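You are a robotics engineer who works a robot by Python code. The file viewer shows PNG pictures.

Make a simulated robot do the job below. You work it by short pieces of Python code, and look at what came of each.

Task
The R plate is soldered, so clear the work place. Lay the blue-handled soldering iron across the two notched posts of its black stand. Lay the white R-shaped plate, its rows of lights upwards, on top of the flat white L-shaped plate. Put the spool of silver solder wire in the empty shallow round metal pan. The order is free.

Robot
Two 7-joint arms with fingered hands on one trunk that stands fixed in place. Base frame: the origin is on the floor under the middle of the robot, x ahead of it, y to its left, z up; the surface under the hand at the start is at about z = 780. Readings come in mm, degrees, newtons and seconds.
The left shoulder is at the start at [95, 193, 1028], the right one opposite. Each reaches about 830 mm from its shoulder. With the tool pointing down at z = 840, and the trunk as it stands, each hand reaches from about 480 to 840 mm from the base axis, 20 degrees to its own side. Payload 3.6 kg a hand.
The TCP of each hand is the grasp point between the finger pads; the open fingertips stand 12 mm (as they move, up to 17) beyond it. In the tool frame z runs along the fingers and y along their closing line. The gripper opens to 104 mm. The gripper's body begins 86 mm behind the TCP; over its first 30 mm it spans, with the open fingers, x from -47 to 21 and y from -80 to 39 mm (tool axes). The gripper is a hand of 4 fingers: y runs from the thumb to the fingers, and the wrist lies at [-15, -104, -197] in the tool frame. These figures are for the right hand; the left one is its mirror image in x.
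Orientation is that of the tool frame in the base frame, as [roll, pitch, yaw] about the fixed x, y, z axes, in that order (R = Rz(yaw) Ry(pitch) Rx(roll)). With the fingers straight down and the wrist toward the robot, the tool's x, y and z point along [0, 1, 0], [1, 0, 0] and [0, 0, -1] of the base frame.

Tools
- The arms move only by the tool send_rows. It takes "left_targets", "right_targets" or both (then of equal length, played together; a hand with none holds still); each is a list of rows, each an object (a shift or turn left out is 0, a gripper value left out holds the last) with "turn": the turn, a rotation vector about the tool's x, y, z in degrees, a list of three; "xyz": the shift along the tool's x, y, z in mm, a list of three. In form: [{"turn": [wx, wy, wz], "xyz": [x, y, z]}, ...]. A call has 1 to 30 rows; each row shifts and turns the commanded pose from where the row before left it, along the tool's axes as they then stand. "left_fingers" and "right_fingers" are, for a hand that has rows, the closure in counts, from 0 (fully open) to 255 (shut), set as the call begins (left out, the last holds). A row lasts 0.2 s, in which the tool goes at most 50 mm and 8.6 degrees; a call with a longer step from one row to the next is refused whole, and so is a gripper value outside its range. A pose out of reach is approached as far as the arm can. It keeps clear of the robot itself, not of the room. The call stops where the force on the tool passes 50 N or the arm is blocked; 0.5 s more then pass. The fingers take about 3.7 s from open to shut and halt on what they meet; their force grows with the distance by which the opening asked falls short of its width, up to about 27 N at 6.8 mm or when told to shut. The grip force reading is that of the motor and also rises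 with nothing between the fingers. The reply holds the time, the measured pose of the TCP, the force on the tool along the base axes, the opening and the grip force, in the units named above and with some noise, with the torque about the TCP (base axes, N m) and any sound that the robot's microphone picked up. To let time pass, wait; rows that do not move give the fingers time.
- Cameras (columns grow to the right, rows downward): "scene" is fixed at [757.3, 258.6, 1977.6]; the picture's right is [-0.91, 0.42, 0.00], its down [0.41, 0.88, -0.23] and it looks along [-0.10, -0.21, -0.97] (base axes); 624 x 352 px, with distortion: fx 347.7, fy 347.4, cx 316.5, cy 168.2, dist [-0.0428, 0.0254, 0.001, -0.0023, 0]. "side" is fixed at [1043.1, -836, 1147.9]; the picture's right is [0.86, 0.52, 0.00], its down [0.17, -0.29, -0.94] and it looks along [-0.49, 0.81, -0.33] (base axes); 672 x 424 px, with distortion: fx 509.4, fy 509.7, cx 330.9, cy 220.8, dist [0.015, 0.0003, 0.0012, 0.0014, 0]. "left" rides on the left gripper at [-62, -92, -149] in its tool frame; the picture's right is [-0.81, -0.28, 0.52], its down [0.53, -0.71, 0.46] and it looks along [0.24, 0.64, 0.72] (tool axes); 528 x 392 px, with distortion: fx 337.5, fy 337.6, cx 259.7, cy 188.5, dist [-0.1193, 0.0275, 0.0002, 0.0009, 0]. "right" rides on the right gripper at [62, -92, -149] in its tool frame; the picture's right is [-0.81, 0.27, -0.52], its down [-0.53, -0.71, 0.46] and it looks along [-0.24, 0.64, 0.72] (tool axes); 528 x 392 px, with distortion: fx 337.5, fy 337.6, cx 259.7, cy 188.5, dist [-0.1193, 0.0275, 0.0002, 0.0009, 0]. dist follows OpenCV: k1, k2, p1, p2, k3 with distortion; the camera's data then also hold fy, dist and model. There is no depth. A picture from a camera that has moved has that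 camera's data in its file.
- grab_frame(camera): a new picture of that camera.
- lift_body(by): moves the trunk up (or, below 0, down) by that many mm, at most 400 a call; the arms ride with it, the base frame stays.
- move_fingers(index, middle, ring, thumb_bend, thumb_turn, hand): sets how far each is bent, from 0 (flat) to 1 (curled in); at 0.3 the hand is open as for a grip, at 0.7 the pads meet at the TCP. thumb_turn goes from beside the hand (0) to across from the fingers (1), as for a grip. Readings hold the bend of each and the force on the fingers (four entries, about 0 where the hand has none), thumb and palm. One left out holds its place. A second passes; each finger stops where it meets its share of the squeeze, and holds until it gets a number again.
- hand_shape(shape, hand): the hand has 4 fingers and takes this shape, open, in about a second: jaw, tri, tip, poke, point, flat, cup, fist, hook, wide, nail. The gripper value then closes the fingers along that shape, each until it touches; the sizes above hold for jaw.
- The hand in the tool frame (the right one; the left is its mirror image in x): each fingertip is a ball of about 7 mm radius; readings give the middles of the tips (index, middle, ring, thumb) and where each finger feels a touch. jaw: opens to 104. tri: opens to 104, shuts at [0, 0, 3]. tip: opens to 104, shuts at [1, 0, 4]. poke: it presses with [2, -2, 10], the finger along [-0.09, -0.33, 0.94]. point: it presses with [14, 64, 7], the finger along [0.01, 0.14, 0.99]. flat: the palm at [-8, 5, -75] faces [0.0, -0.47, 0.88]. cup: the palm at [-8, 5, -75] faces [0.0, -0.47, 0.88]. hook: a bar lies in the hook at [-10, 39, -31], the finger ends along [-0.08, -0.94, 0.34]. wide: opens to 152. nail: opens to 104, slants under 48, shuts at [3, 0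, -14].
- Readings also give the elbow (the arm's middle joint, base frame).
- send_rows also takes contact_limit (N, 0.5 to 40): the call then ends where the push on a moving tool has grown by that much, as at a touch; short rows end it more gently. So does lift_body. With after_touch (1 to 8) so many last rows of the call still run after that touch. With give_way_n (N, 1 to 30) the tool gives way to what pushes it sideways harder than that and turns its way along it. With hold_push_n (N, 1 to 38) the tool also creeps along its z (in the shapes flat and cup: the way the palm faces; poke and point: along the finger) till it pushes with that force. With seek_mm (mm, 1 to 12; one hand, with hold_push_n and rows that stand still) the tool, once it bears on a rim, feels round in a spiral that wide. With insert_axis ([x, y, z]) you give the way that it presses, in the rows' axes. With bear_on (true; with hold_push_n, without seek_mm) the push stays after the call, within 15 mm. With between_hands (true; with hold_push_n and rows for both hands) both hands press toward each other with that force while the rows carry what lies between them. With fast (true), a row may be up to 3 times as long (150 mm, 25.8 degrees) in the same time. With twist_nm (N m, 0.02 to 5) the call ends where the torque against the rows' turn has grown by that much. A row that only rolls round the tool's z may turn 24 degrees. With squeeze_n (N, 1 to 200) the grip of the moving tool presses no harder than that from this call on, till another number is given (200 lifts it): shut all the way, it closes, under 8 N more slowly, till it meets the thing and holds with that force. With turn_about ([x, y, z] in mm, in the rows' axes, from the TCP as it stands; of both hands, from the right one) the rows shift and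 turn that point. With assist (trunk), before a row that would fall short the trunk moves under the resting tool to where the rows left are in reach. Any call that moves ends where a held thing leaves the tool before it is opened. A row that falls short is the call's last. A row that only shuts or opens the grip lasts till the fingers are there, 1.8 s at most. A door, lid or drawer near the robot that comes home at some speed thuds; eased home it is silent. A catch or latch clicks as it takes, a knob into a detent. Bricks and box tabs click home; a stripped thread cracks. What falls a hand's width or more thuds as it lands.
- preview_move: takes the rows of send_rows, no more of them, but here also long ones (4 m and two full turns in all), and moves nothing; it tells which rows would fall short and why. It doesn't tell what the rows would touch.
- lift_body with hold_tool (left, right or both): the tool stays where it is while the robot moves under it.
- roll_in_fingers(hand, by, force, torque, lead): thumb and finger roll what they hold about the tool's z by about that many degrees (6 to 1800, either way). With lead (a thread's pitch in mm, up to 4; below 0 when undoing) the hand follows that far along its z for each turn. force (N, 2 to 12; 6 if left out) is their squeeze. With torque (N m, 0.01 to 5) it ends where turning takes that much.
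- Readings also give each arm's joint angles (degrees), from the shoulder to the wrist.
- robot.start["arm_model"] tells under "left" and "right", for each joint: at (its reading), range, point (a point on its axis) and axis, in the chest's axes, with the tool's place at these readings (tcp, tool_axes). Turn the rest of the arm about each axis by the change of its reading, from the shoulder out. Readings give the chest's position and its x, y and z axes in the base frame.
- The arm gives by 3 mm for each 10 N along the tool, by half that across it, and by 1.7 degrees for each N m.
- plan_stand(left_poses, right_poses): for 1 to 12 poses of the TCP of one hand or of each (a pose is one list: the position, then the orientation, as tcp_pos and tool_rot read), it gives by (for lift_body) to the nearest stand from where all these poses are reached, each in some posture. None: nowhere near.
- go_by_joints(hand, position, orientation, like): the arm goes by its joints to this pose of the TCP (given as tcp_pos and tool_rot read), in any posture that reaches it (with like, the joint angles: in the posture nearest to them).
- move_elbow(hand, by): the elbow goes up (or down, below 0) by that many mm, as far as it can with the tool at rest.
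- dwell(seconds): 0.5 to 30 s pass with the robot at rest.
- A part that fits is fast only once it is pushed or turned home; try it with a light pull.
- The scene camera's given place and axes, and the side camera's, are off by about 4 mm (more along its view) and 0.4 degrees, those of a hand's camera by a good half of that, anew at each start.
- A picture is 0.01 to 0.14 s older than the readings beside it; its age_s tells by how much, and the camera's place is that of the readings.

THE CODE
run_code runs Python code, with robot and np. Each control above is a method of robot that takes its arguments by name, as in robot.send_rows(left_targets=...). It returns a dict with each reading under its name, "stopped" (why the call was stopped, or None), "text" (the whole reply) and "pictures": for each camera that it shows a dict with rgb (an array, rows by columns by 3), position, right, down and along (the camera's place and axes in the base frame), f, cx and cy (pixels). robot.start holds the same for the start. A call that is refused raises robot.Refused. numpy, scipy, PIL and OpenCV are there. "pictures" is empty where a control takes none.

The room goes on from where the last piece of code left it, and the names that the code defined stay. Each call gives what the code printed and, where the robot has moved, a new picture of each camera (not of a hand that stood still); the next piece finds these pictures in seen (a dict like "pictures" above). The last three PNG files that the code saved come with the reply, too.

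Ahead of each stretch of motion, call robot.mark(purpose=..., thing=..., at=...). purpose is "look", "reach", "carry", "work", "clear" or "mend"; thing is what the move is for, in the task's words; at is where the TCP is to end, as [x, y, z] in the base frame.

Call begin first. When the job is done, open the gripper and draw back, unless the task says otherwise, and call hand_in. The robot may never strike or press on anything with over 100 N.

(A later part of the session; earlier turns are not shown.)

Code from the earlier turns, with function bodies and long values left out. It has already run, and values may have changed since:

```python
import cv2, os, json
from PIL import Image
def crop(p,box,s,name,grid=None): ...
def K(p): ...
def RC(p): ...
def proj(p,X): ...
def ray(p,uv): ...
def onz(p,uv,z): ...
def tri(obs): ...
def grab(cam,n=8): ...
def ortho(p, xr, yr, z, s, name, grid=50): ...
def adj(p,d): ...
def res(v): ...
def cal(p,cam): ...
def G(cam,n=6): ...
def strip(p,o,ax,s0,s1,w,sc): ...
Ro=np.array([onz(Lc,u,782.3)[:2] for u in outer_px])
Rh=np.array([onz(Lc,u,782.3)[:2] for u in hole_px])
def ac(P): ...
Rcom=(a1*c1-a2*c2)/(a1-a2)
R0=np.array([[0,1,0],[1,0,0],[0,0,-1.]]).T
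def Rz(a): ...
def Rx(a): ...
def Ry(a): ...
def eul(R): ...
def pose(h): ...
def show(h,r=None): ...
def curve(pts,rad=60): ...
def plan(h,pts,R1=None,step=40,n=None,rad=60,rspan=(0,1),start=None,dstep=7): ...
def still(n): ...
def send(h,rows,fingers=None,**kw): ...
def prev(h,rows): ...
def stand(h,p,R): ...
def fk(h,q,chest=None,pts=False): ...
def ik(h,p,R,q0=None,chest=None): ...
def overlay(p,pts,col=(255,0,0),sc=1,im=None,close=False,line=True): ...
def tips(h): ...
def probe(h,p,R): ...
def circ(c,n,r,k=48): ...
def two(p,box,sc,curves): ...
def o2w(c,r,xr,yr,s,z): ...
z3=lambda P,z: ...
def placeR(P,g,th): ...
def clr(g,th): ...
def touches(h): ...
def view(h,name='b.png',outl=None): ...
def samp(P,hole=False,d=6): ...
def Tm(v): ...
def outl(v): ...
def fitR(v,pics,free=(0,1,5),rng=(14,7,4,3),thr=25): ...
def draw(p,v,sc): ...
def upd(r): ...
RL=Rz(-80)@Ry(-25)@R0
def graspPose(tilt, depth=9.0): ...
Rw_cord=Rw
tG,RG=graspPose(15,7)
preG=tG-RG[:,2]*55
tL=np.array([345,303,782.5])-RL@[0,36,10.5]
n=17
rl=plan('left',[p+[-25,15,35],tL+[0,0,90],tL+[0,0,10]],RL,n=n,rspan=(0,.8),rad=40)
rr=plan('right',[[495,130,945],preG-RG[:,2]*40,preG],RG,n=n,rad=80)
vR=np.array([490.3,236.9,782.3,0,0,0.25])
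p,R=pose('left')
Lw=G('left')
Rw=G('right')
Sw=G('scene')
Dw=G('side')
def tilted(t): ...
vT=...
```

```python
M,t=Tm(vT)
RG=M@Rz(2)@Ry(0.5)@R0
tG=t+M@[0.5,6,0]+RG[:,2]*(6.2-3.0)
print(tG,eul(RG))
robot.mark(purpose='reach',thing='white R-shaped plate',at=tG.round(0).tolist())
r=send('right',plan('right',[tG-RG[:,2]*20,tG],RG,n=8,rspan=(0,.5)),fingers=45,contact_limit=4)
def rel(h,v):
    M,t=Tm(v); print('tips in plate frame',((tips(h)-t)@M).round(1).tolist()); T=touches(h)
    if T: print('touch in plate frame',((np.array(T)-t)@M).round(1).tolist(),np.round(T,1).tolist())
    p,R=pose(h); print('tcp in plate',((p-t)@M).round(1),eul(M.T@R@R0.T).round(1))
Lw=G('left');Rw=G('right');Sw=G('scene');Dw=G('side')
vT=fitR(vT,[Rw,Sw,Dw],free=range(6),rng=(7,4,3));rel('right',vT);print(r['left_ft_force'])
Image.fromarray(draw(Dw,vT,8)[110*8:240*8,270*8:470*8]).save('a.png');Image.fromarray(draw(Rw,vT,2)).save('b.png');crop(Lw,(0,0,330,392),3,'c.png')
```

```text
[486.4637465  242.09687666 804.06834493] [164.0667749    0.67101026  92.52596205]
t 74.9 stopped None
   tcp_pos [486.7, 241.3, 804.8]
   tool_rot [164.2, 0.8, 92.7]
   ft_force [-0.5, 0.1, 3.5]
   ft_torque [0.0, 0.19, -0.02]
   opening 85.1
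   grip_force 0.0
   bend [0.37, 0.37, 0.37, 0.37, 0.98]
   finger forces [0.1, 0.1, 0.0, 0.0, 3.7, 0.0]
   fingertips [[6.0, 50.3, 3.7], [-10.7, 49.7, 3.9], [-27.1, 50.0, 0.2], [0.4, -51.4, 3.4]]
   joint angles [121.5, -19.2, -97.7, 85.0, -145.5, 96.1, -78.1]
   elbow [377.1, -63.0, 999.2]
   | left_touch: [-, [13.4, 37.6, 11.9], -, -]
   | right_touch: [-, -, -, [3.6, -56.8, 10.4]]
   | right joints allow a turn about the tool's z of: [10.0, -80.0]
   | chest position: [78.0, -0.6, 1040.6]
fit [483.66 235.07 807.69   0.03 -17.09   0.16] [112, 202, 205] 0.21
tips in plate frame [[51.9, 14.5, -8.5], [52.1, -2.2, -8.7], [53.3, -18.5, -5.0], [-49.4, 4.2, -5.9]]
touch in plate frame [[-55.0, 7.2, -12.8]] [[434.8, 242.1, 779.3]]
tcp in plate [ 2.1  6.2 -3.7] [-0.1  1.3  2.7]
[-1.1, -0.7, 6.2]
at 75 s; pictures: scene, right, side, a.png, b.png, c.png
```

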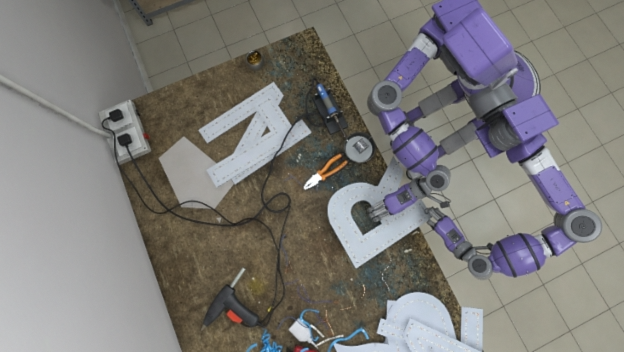

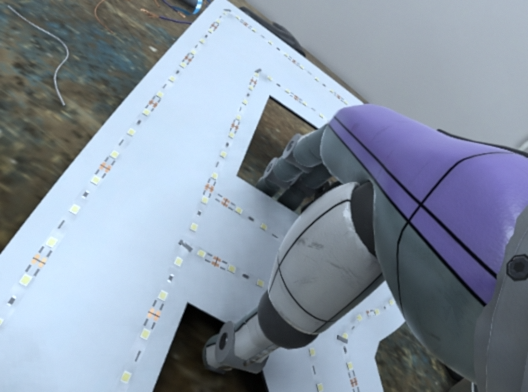

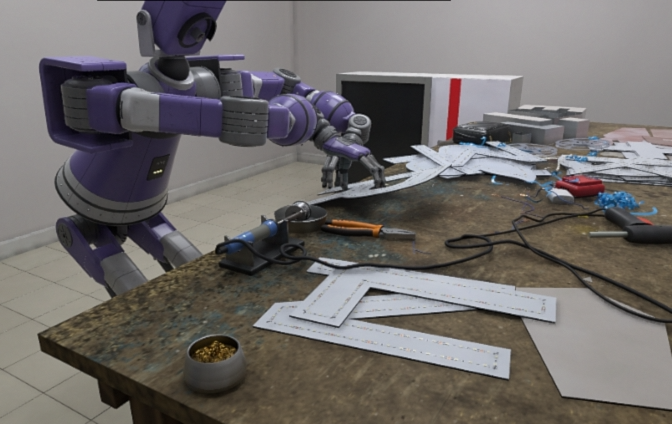

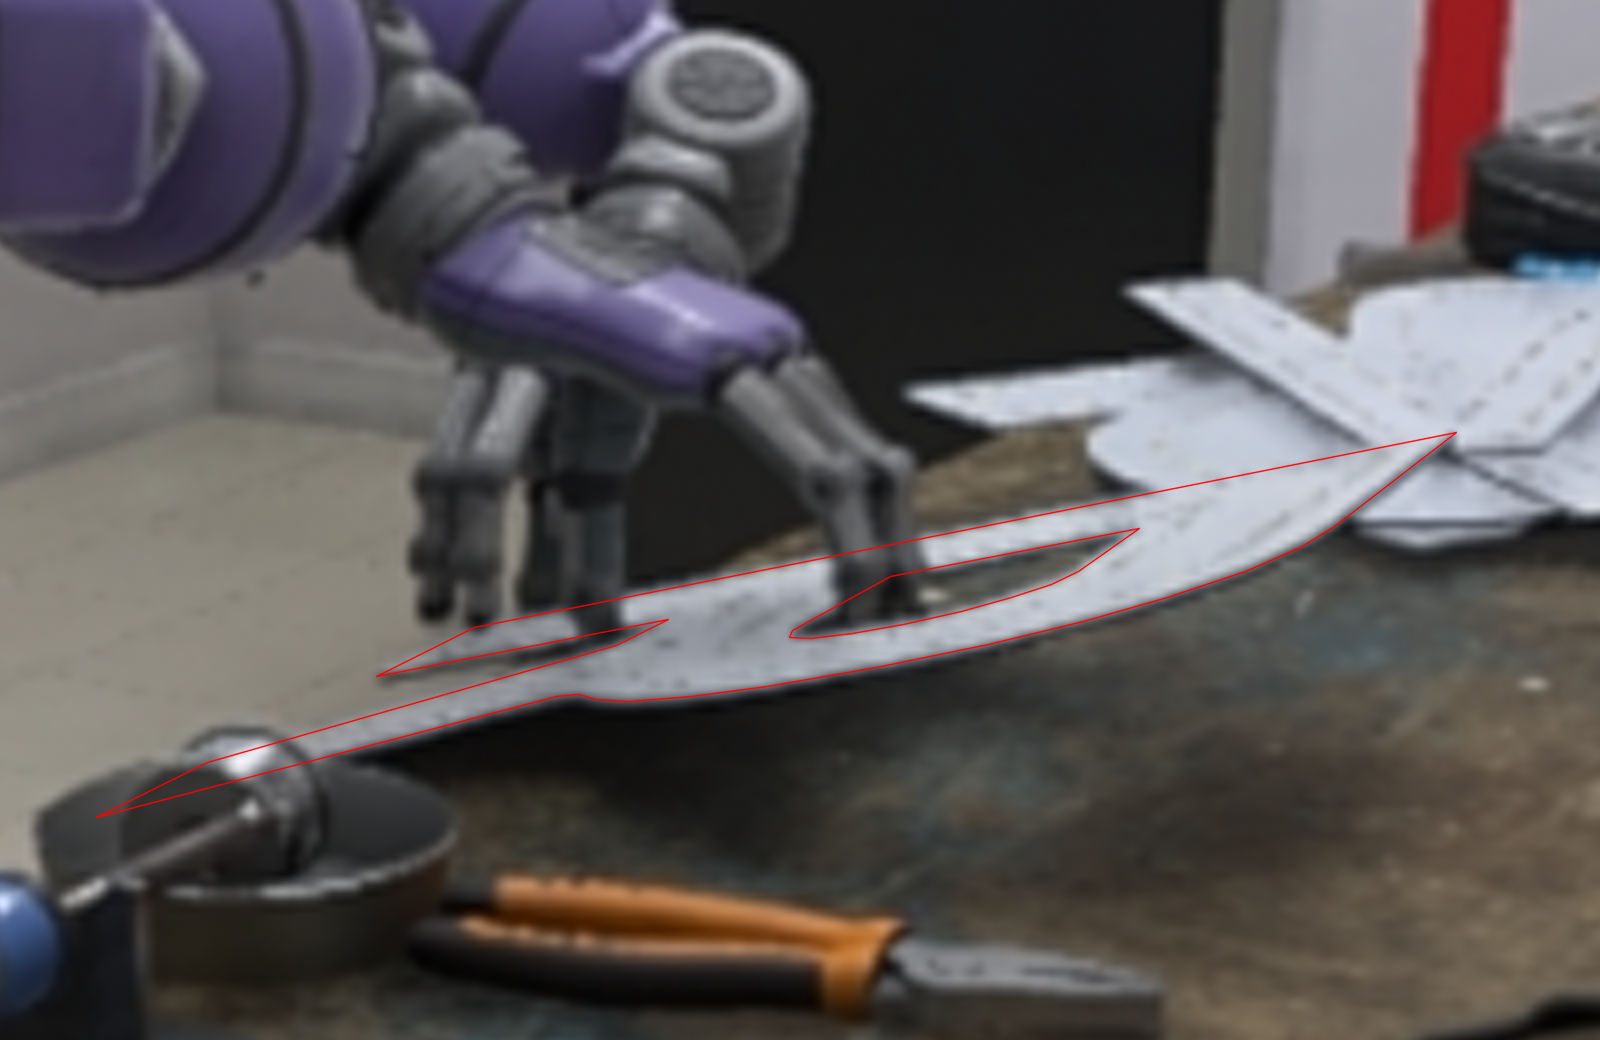

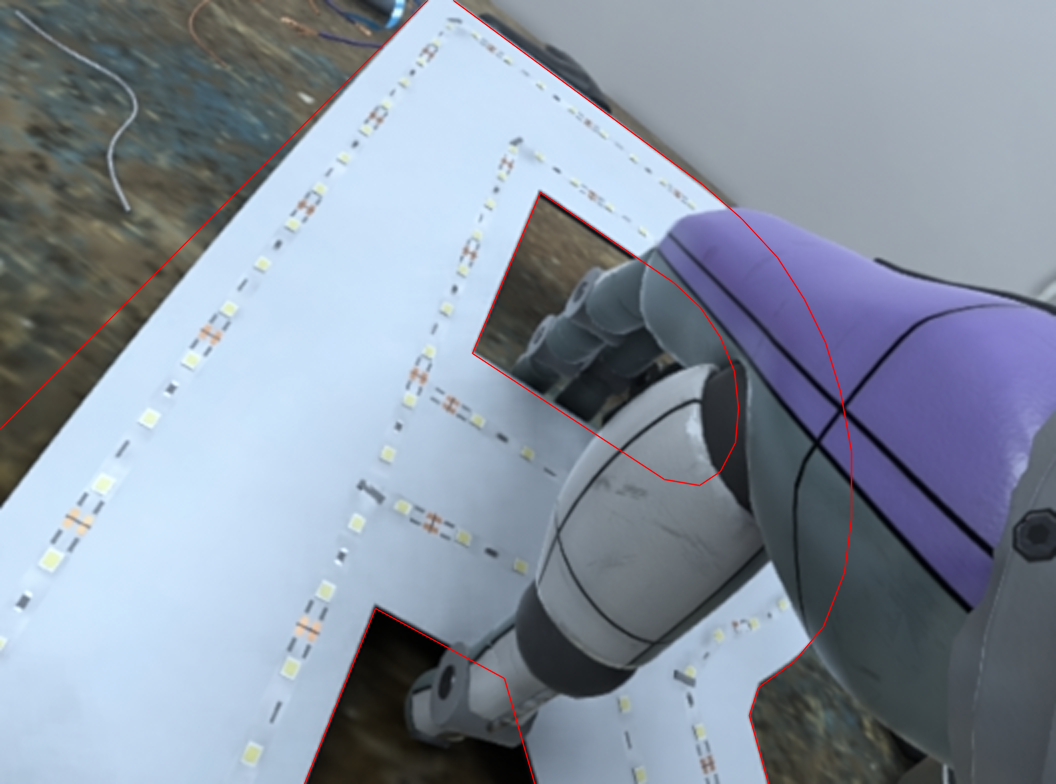

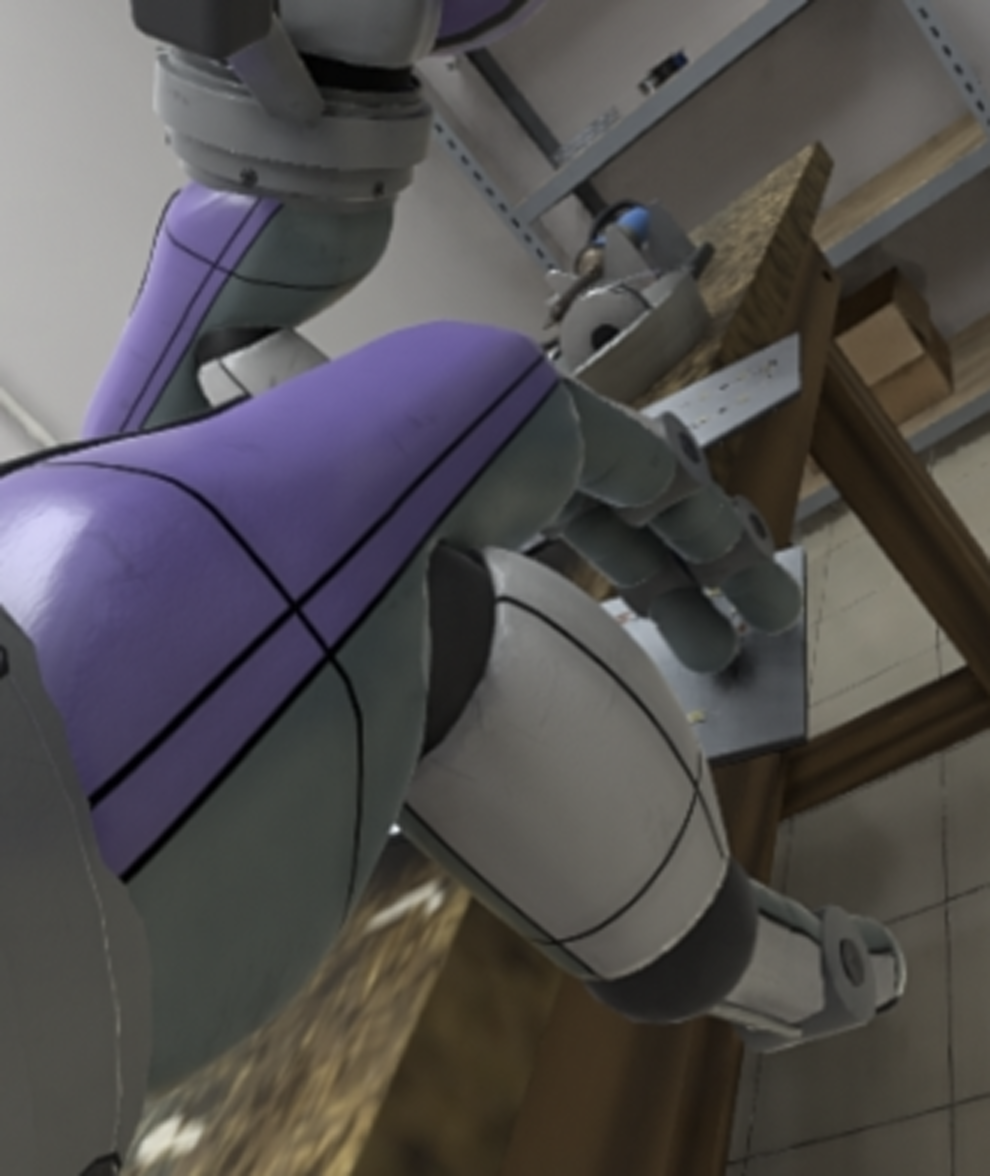

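```python
r=send('right',[dict(xyz=[0,-2,0.5])]+still(3),fingers=135,squeeze_n=18)
Rw=G('right');Sw=G('scene');Dw=G('side')
vT=fitR(vT,[Rw,Sw,Dw],free=range(6),rng=(7,4,3));rel('right',vT);print(r['left_ft_force'],r['left_finger forces'])
Image.fromarray(draw(Dw,vT,8)[110*8:240*8,270*8:470*8]).save('a.png');Image.fromarray(draw(Rw,vT,2)).save('b.png')
```

```text
t 76.2 stopped None
   tcp_pos [484.2, 240.2, 803.6]
   tool_rot [164.5, 0.8, 92.7]
   ft_force [-2.2, -0.2, 0.9]
   ft_torque [0.0, 0.13, -0.03]
   opening 62.0
   grip_force 18.1
   bend [0.46, 0.5, 0.45, 0.45, 0.99]
   finger forces [13.6, 1.2, 1.8, 0.0, 19.6, 0.1]
   fingertips [[5.5, 39.6, 4.5], [-11.5, 34.3, 2.8], [-26.5, 39.6, -0.5], [0.0, -41.5, 2.7]]
   joint angles [121.3, -19.3, -97.8, 85.2, -145.4, 96.2, -77.9]
   elbow [376.8, -61.2, 999.9]
   | left_mean force: [-1.74, 0.06, 4.21]
   | left_touch: [-, [13.0, 37.2, 12.0], -, -]
   | right_mean force: [-1.07, -0.03, 0.99]
   | right_touch: [[6.6, 39.8, -9.5], [-11.3, 39.1, -9.5], [-27.8, 40.9, -9.8], [-0.1, -37.8, -2.7]]
   | right joints allow a turn about the tool's z of: [10.0, -80.0]
   | chest position: [78.1, -0.4, 1040.5]
fit [481.04 234.18 811.23   0.28 -19.69  -0.6 ] [99, 200, 194] 0.25
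tips in plate frame [[39.1, 13.8, -15.6], [35.0, -3.5, -13.6], [41.4, -18.1, -10.7], [-41.2, 3.6, -7.9]]
touch in plate frame [[40.3, 15.0, -1.7], [40.6, -2.9, -1.6], [43.4, -19.3, -1.5], [-37.1, 3.7, -2.8]] [[519.7, 248.8, 823.3], [519.8, 230.8, 823.4], [522.2, 214.5, 824.4], [447.1, 238.2, 796.1]]
tcp in plate [ 0.3  6.  -8.3] [0.1 4.2 3.4]
[-0.4, -0.4, 3.0] [0.1, 3.4, 0.1, 0.0, 0.1, 0.0]
at 76 s; pictures: scene, right, side, a.png, b.png
```

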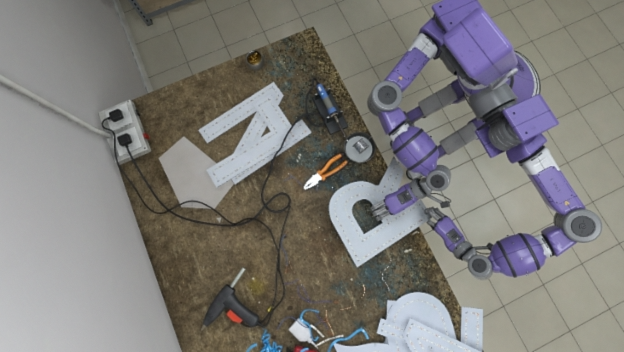

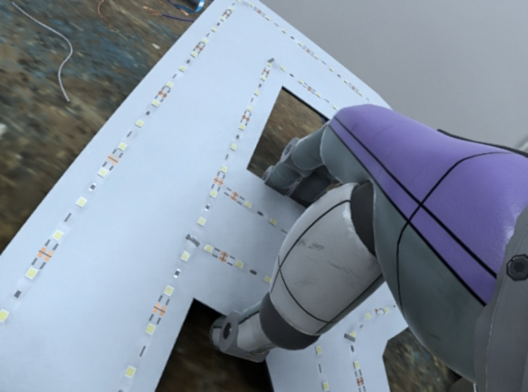

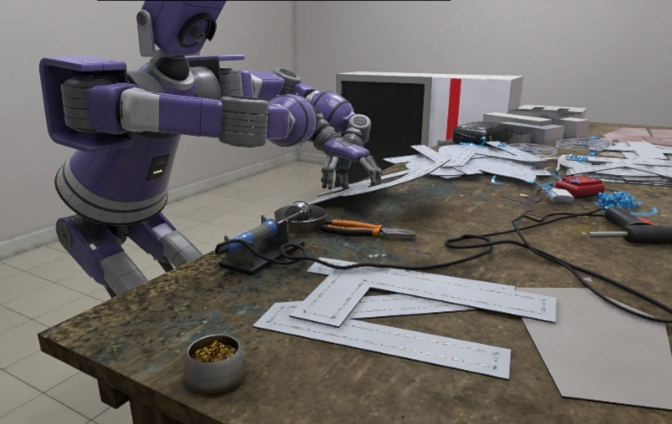

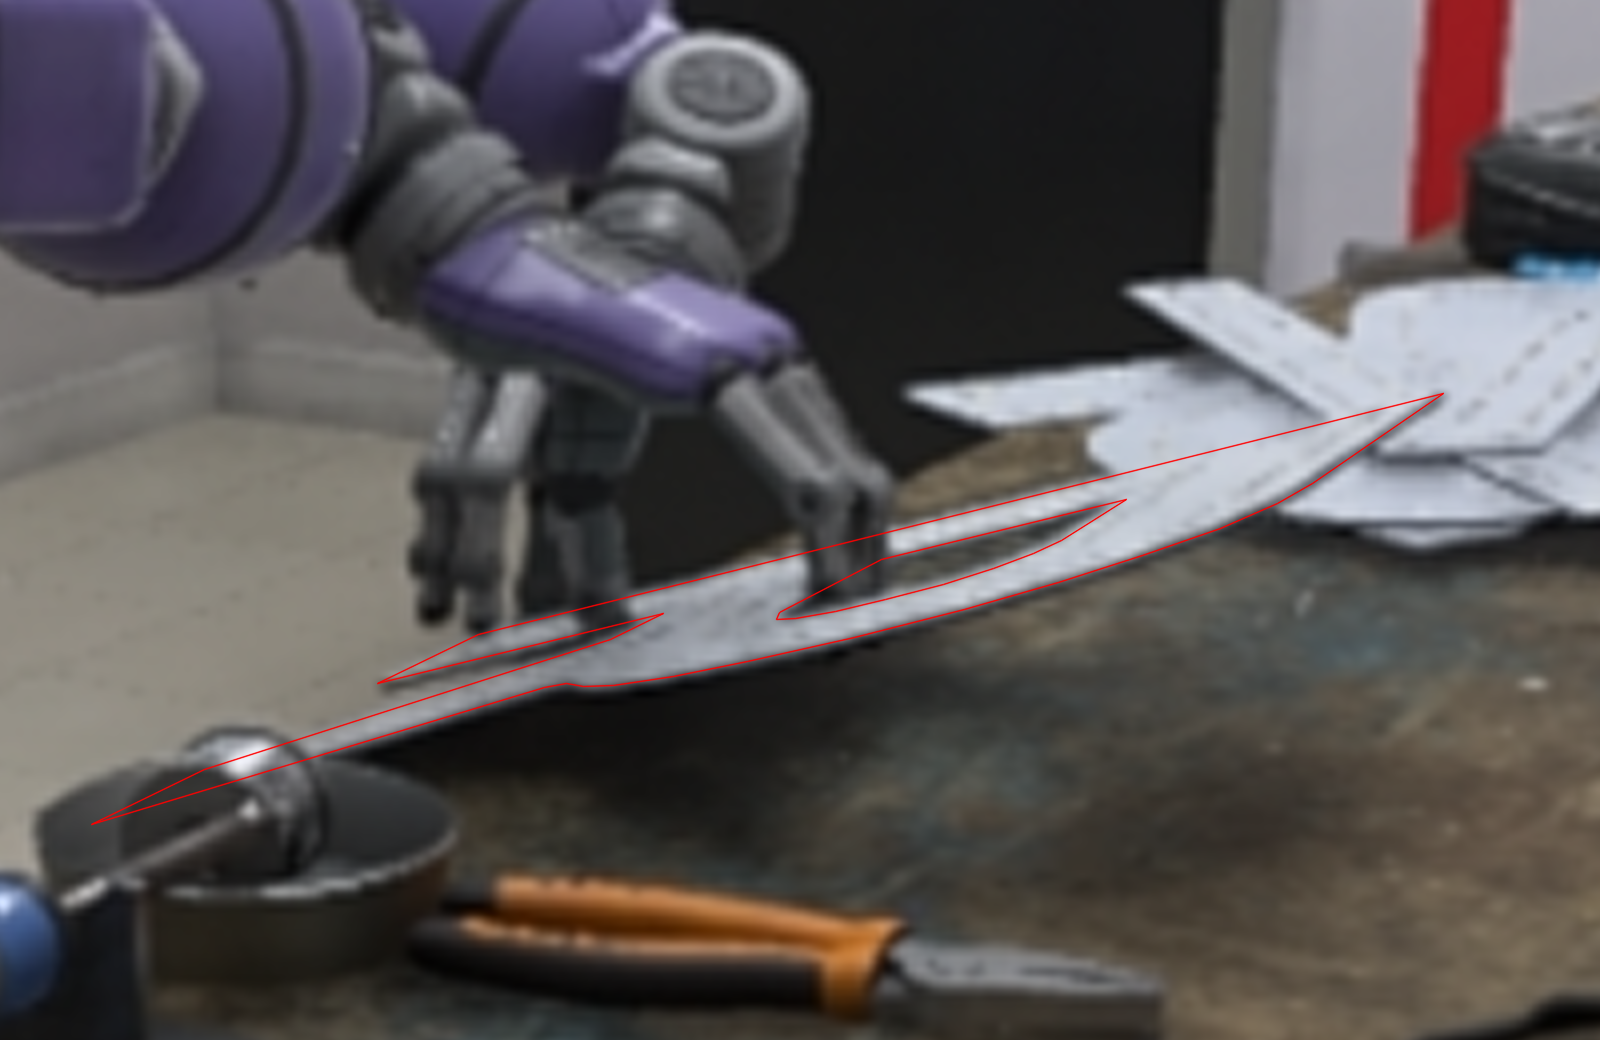

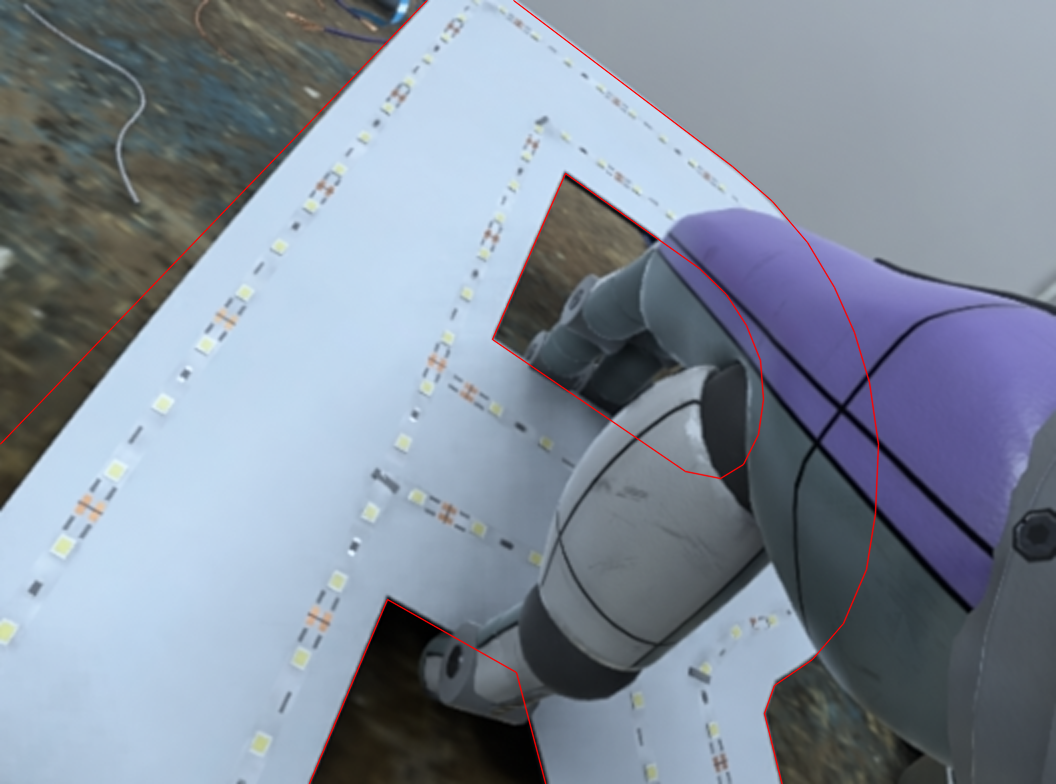

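```python
p,R=pose('left')
robot.mark(purpose='clear',thing='white R-shaped plate',at=[335,440,860])
r=send('left',plan('left',[p+[-3,10,28],[335,440,860]],RL,step=30,rad=20))
show('right')
def held(v,p0,R0_):
    p,R=pose('right');M,t=Tm(v);Q=R@R0_.T
    return np.r_[p+Q@(t-p0),eul(Q@M)]
if r['right_finger forces'][4]>10 and r['stopped'] is None:
    p0,Ra=pose('right')
    robot.mark(purpose='carry',thing='white R-shaped plate',at=[785,-215,797])
    r=send('right',plan('right',[p0+[-3,0,35],p0+[25,-25,72]],Rz(5)@Ry(4)@R0,n=7,rspan=(.1,1),rad=30))
    Rw=G('right');Sw=G('scene');Dw=G('side')
    vT=fitR(held(vT,p0,Ra),[Rw,Sw,Dw],free=range(6));rel('right',vT)
    Image.fromarray(draw(Dw,vT,5)[60*5:260*5,220*5:500*5]).save('a.png');Image.fromarray(draw(Rw,vT,2)).save('b.png')
```

```text
t 78.1 stopped None
   tcp_pos [334.2, 440.8, 857.9]
   tool_rot [155.2, -0.2, 10.1]
   ft_force [-0.8, 0.2, 0.8]
   ft_torque [0.03, -0.01, 0.0]
   opening 60.7
   grip_force 0.1
   bend [0.46, 0.46, 0.95, 0.47, 0.99]
   finger forces [0.0, 0.0, 0.0, 0.0, 0.0, 0.1]
   fingertips [[-7.7, 38.5, 4.3], [9.2, 38.0, 3.9], [25.0, -7.3, -55.5], [0.0, -37.8, 3.1]]
   joint angles [131.6, 103.1, -100.1, 85.3, 150.4, -94.0, -98.4]
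   elbow [53.5, 504.1, 1018.1]
   | right_touch: [[6.6, 39.9, -10.2], [-11.8, 39.9, -9.9], [-28.0, 40.4, -9.7], [-0.8, -37.5, -2.2]]
   | left joints allow a turn about the tool's z of: [40.0, -290.0]
   | chest position: [78.4, -0.3, 1040.5]
t 78.1 stopped None
   tcp_pos [485.4, 240.4, 803.2]
   tool_rot [164.6, 0.8, 92.6]
   ft_force [-1.4, 0.5, -0.6]
   ft_torque [0.05, 0.17, 0.03]
   opening 61.8
   grip_force 18.2
   bend [0.46, 0.5, 0.45, 0.45, 0.99]
   finger forces [14.5, 1.4, 2.5, 0.0, 20.3, 0.0]
   fingertips [[5.5, 39.6, 4.5], [-11.5, 34.3, 2.8], [-26.5, 39.6, -0.5], [0.0, -41.5, 2.7]]
   joint angles [121.3, -19.2, -97.7, 85.1, -145.3, 96.1, -78.0]
   elbow [377.8, -65.0, 999.2]
   | right_touch: [[6.6, 39.9, -10.2], [-11.8, 39.9, -9.9], [-28.0, 40.4, -9.7], [-0.8, -37.5, -2.2]]
   | left joints allow a turn about the tool's z of: [40.0, -290.0]
   | chest position: [78.4, -0.3, 1040.5]
t 79.9 stopped None
   tcp_pos [508.3, 215.4, 875.2]
   tool_rot [-176.6, 0.1, 95.0]
   ft_force [-1.4, -0.2, -2.5]
   ft_torque [0.03, 0.07, 0.02]
   opening 61.5
   grip_force 18.1
   bend [0.46, 0.5, 0.45, 0.45, 1.0]
   finger forces [14.9, 1.3, 2.7, 0.0, 19.0, 0.1]
   fingertips [[5.5, 39.6, 4.5], [-11.5, 34.3, 2.8], [-27.5, 39.8, -0.1], [-0.5, -40.7, 2.9]]
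   joint angles [131.8, -12.8, -86.5, 77.5, -118.9, 90.4, -95.6]
   elbow [389.6, -93.6, 1058.3]
   | right_touch: [[7.1, 39.4, -10.1], [-11.5, 40.0, -10.3], [-27.6, 39.8, -9.8], [-1.6, -37.1, -4.1]]
   | right joints allow a turn about the tool's z of: [20.0, -60.0]
   | chest position: [78.5, -0.2, 1040.4]
fit [508.78 207.34 883.92  -0.86  -1.2    2.26] [112, 216, 227] 0.21
tips in plate frame [[38.5, 15.7, -16.1], [34.1, -1.6, -14.3], [40.6, -17.3, -12.0], [-41.1, 5.8, -8.3]]
touch in plate frame [[39.3, 17.1, -1.6], [40.9, -1.4, -1.7], [41.4, -17.5, -2.4], [-36.9, 4.8, -1.6]] [[547.5, 226.0, 882.9], [549.7, 207.5, 883.1], [550.9, 191.4, 882.7], [471.8, 210.6, 881.5]]
tcp in plate [-0.3  8.2 -8.6] [0.8 4.6 2.8]
at 80 s; pictures: scene, right, left, side, a.png, b.png
```

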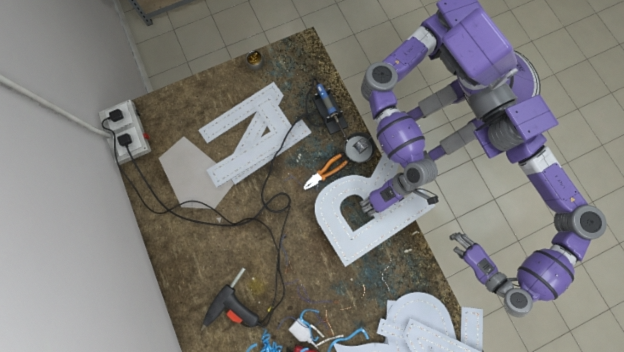

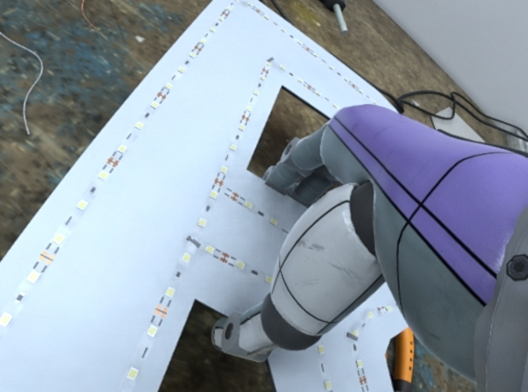

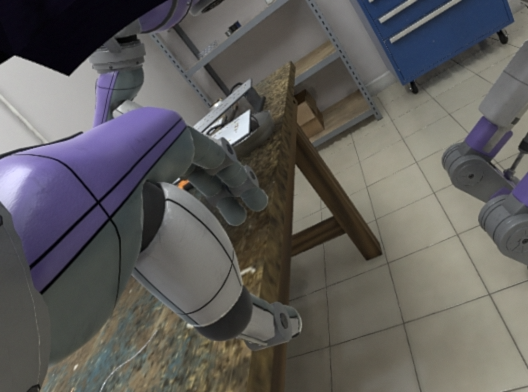

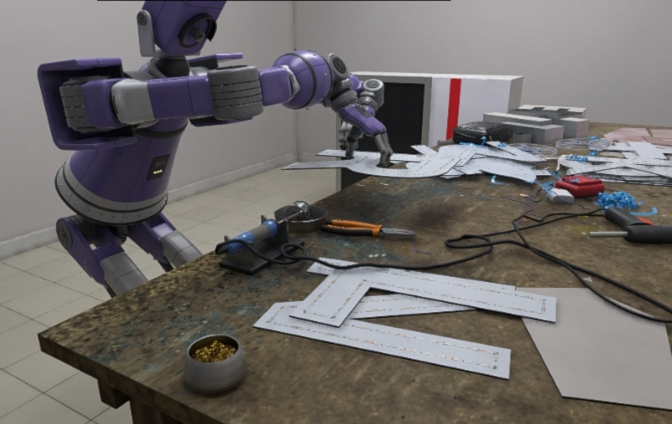

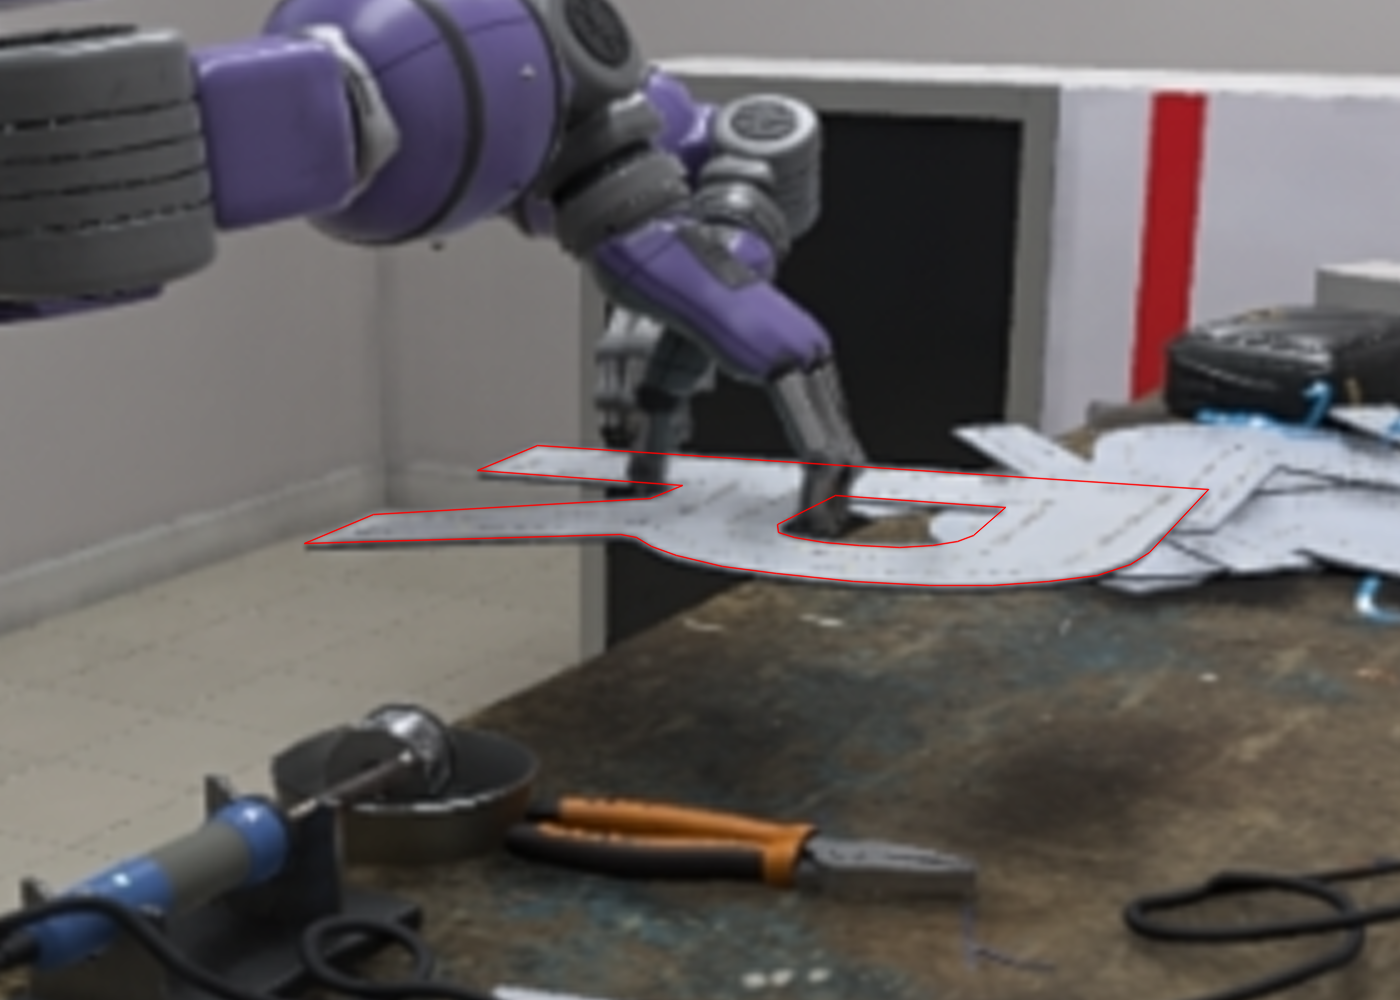

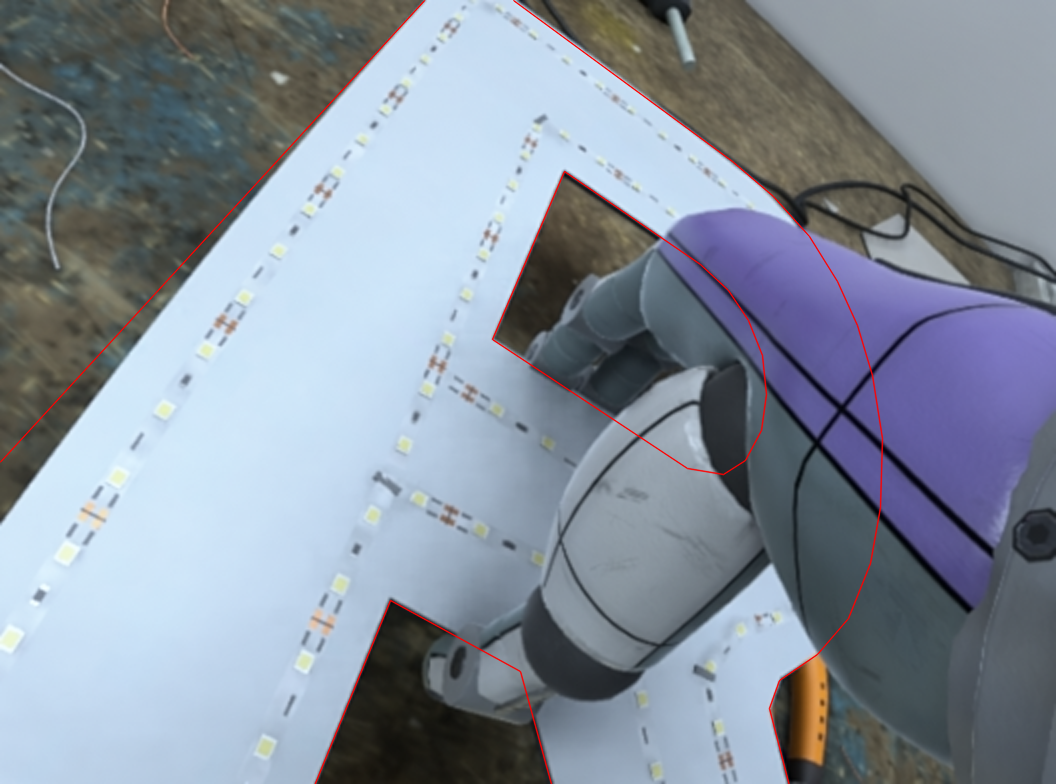

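```python
Lp=np.array([(643,-128),(978.9,-81.4),(988.9,-155),(726.4,-192.3),(742,-318),(668,-326)],float)
Np=np.array([(592.5,-127.4),(916.9,-65.2),(930,-133),(738,-288),(951.8,-247.6),(963.5,-309.1),(638.7,-371.6),(625.9,-304.7),(817,-148),(604.5,-188.9)],float)
xr,yr,s=(480,1050),(-480,100),2
def w2o(P): P=np.array(P);return np.c_[(yr[1]-P[:,1])*s,(xr[1]-P[:,0])*s].round().astype(np.int32)
cd1=np.array([(545,-188),(570,-195),(600,-193),(625,-184),(650,-173),(675,-157),(700,-134),(720,-116),(745,-101),(765,-84),(785,-60),(810,-38),(835,-12),(850,15),(850,45)],float)
cd2=np.array([(505,-300),(530,-283),(555,-265),(572,-240),(582,-205),(585,-175),(575,-145)],float)
for nm,pp in (('a.png',Rw_cord),('b.png',Sw)):
    im=ortho(pp,xr,yr,796,s,None)
    for c in (cd1,cd2): cv2.polylines(im,[w2o(c)],False,(255,0,0),1)
    cv2.polylines(im,[w2o(Lp)],True,(0,255,0),1)
    Image.fromarray(im).save(nm)
def mask(P,H=None):
    m=np.zeros(((xr[1]-xr[0])*s,(yr[1]-yr[0])*s),np.uint8);cv2.fillPoly(m,[w2o(P)],1)
    if H is not None: cv2.fillPoly(m,[w2o(H)],0)
    return m
mL=mask(Lp);Lcom=ac(Lp)[1];print(Lcom)
dense=lambda c:np.vstack([np.linspace(a,b,6) for a,b in zip(c,c[1:])])
CDP=np.vstack([dense(cd1),dense(cd2)])
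def ev(g,th):
    P=placeR(Ro,g,th);m=mask(P,placeR(Rh,g,th))&mL;com=placeR(Rcom[None],g,th)
    hull=cv2.convexHull(cv2.findNonZero(m));mg=cv2.pointPolygonTest(hull,tuple(map(float,w2o(com)[0])),True)/s
    cl=min(-cv2.pointPolygonTest(P.astype(np.float32),tuple(map(float,q)),True) for q in CDP)-3
    w=np.r_[g,795]+Rz(th+2.8)@np.array([-104,8-15,197]);
    return mg,cl,m.sum()/mL.sum(),com[0],np.linalg.norm(w-[95,-193,1028])
for th in (5,10,15,20,25,30,35):
    out=[]
    for gx in range(760,811,10):
        for gy in range(-180,-290,-4):
            e=ev(np.array([gx,gy],float),th)
            if e[1]>=2: out.append(f'({gx},{gy}) m{e[0]:.0f} ov{e[2]:.2f} com{e[3].round()} w{e[4]:.0f}');break
    print(th,*out,sep='\n    ')
```

```text
[ 783.63048237 -173.57981986]
5
    (760,-280) m-1 ov0.34 com[ 797. -277.] w574
    (770,-280) m-6 ov0.31 com[ 807. -277.] w584
    (780,-276) m-7 ov0.32 com[ 817. -273.] w593
    (790,-272) m-8 ov0.34 com[ 827. -269.] w602
    (800,-268) m-8 ov0.36 com[ 837. -265.] w612
    (810,-264) m-10 ov0.37 com[ 847. -261.] w621
10
    (760,-268) m11 ov0.46 com[ 797. -261.] w576
    (770,-264) m9 ov0.47 com[ 807. -257.] w585
    (780,-264) m5 ov0.45 com[ 817. -257.] w595
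    (790,-260) m4 ov0.46 com[ 827. -253.] w604
    (800,-256) m4 ov0.49 com[ 837. -249.] w613
    (810,-252) m3 ov0.51 com[ 847. -245.] w623
15
    (760,-260) m20 ov0.55 com[ 796. -250.] w579
    (770,-252) m22 ov0.58 com[ 806. -242.] w587
    (780,-248) m21 ov0.59 com[ 816. -238.] w597
    (790,-244) m21 ov0.61 com[ 826. -234.] w606
    (800,-244) m17 ov0.60 com[ 836. -234.] w616
    (810,-236) m20 ov0.64 com[ 846. -226.] w625
20
    (760,-260) m22 ov0.57 com[ 795. -247.] w584
    (770,-244) m32 ov0.62 com[ 805. -231.] w591
    (780,-240) m32 ov0.63 com[ 815. -227.] w600
    (790,-232) m35 ov0.64 com[ 825. -219.] w609
    (800,-228) m35 ov0.65 com[ 835. -215.] w618
    (810,-224) m33 ov0.66 com[ 845. -211.] w628
25
    (760,-256) m29 ov0.60 com[ 794. -240.] w589
    (770,-236) m43 ov0.63 com[ 804. -220.] w595
    (780,-232) m42 ov0.62 com[ 814. -216.] w605
    (790,-224) m46 ov0.63 com[ 824. -208.] w613
    (800,-220) m45 ov0.64 com[ 834. -204.] w623
    (810,-212) m46 ov0.64 com[ 844. -196.] w632
30
    (760,-240) m47 ov0.62 com[ 792. -221.] w593
    (770,-232) m50 ov0.61 com[ 802. -213.] w601
    (780,-224) m54 ov0.61 com[ 812. -205.] w610
    (790,-216) m57 ov0.62 com[ 822. -197.] w618
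    (800,-208) m58 ov0.62 com[ 832. -189.] w627
    (810,-200) m20 ov0.61 com[ 842. -181.] w636
35
    (760,-236) m54 ov0.61 com[ 790. -214.] w599
    (770,-228) m57 ov0.60 com[ 800. -206.] w607
    (780,-220) m60 ov0.60 com[ 810. -198.] w616
    (790,-212) m25 ov0.61 com[ 820. -190.] w624
    (800,-204) m28 ov0.61 com[ 830. -182.] w633
    (810,-196) m31 ov0.59 com[ 840. -174.] w642
at 80 s; pictures: a.png, b.png
```

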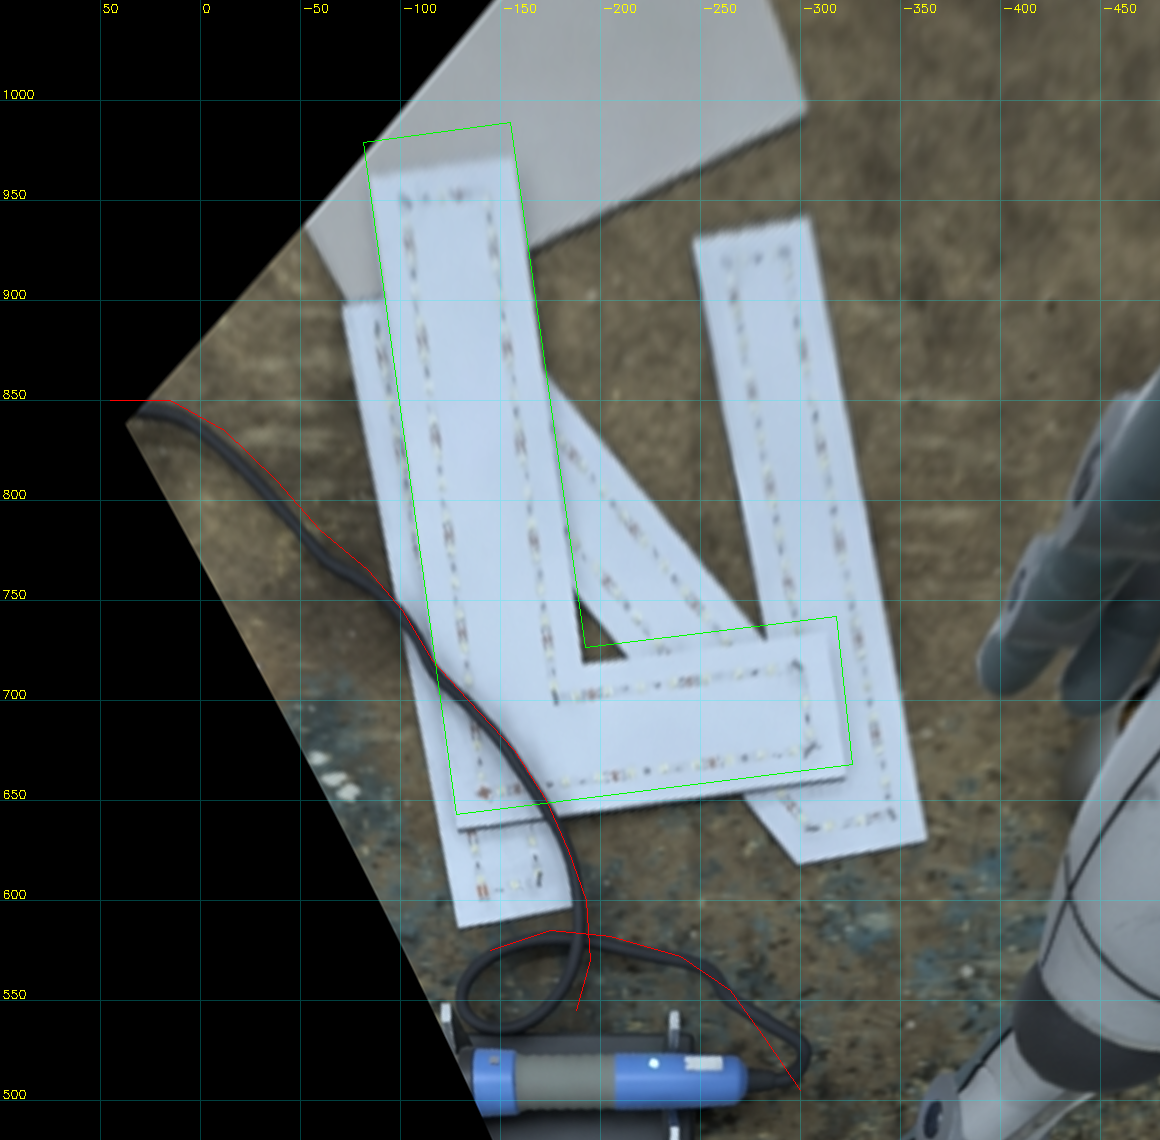

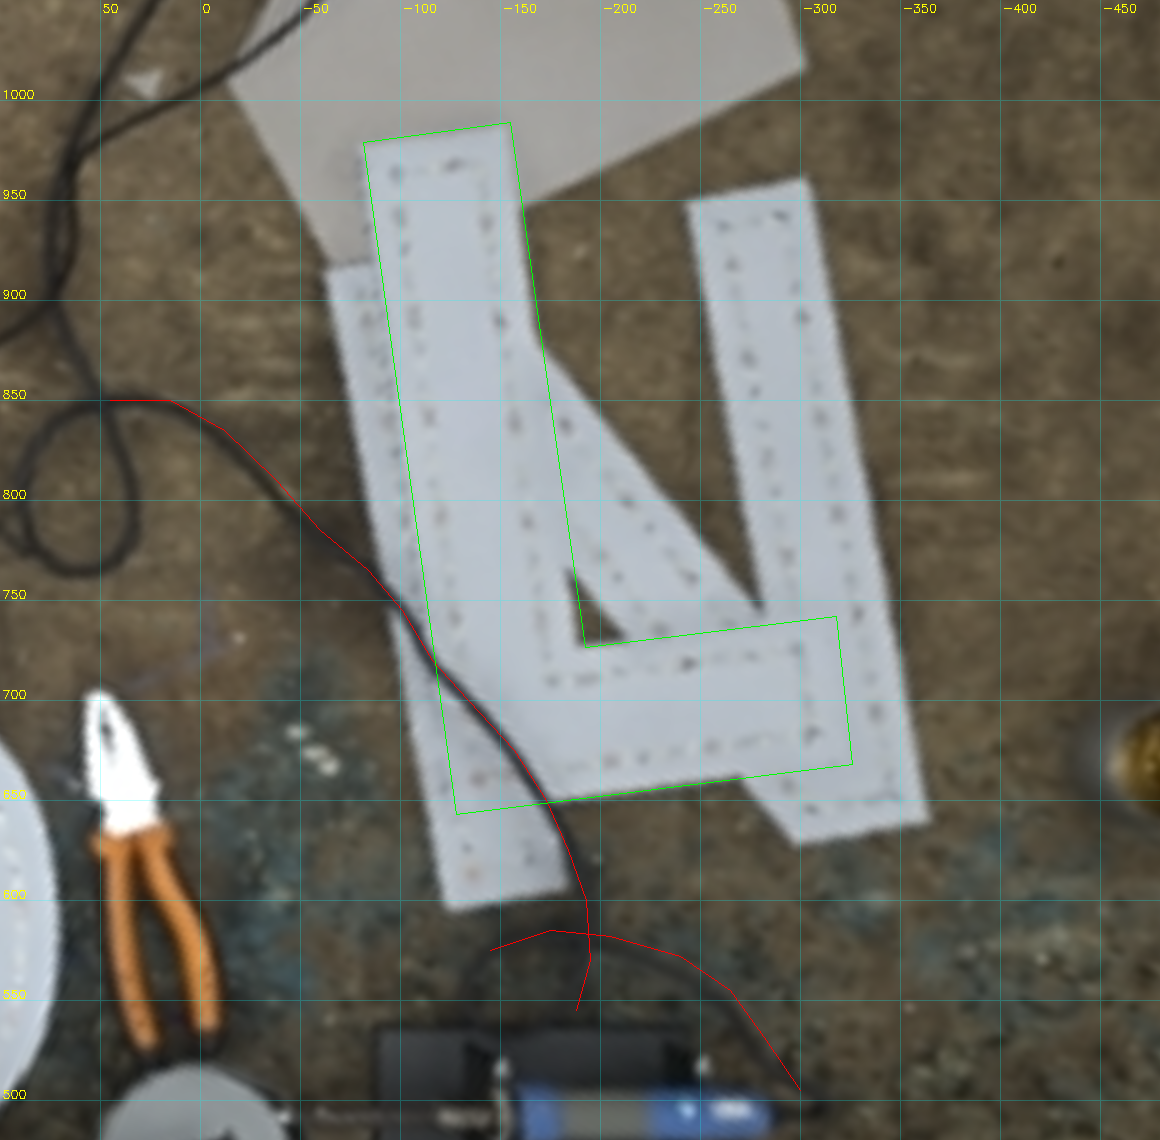

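```python
p0,Ra=pose('right');M0,t0=Tm(vT)
Rrel=M0.T@Ra;prel=M0.T@(p0-t0)
def handFor(v):
    M,t=Tm(v);return t+M@prel,M@Rrel
for g,th in [((780,-224),30),((775,-229),27),((770,-236),25),((780,-240),20),((770,-244),20),((780,-248),15)]:
    tp,Rp=handFor([g[0],g[1],802,0,-4.5,th])
    rows=plan('right',[[690,20,885],tp+[-5,10,80],tp+[0,0,35]],Rp,step=35,rad=120)+plan('right',[tp],Rp,n=3,start=(tp+[0,0,35],Rp))
    q,e=ik('right',tp,Rp)
    print(g,th,tp.round(),q.round(),round(e,1),len(rows));print('   ',robot.preview_move(right_targets=rows)['text'].split('right fingertips')[0])
```

```text
(780, -224) 30 [ 776. -217.  793.] [ 131.   33. -110.   60.  -90.   35. -172.] 54.2 21
    right hand would fall short: row 13, 14, 15, 16, 17, 18 (row 13: joint 7 at its end (1 is at the shoulder); short by 7.0 mm and 0.0 degrees; the last pose is in reach with the trunk moved by -50.0 mm; with assist the robot looks for a place from which the rows are in reach)

(775, -229) 27 [ 772. -222.  793.] [ 130.   33. -108.   59.  -90.   37. -172.] 46.3 21
    right hand would fall short: row 14, 15, 16, 17, 18 (row 14: joint 7 at its end (1 is at the shoulder); short by 26.0 mm and 1.0 degrees; the last pose is in reach with the trunk moved by -50.0 mm; with assist the robot looks for a place from which the rows are in reach)

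(770, -236) 25 [ 767. -228.  793.] [ 130.   34. -107.   59.  -90.   38. -172.] 41.2 21
    right hand would fall short: row 14, 15, 16, 17, 18 (row 14: joint 7 at its end (1 is at the shoulder); short by 14.0 mm and 1.0 degrees; another posture of the arm reaches the last pose; with assist the robot looks for a place from which the rows are in reach)

(780, -240) 20 [ 778. -232.  793.] [ 128.   32. -104.   54.  -90.   40. -172.] 34.7 21
    right hand would fall short: row 15, 16, 17 (row 15: joint 7 at its end (1 is at the shoulder); short by 36.0 mm and 1.0 degrees; another posture of the arm reaches the last pose; with assist the robot looks for a place from which the rows are in reach)

(770, -244) 20 [ 768. -236.  793.] [ 128.   34. -104.   56.  -90.   40. -172.] 31.3 21
    right hand would fall short: row 15, 16, 17 (row 15: joint 7 at its end (1 is at the shoulder); short by 28.0 mm and 1.0 degrees; another posture of the arm reaches the last pose; with assist the robot looks for a place from which the rows are in reach)

(780, -248) 15 [ 778. -240.  793.] [ 127.   31. -101.   50.  -90.   42. -172.] 25.3 21
    right hand would fall short: row 15, 16, 17 (row 15: joint 7 at its end (1 is at the shoulder); short by 15.0 mm and 0.0 degrees; another posture of the arm reaches the last pose; with assist the robot looks for a place from which the rows are in reach)
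at 80 s; pictures: scene, side
```

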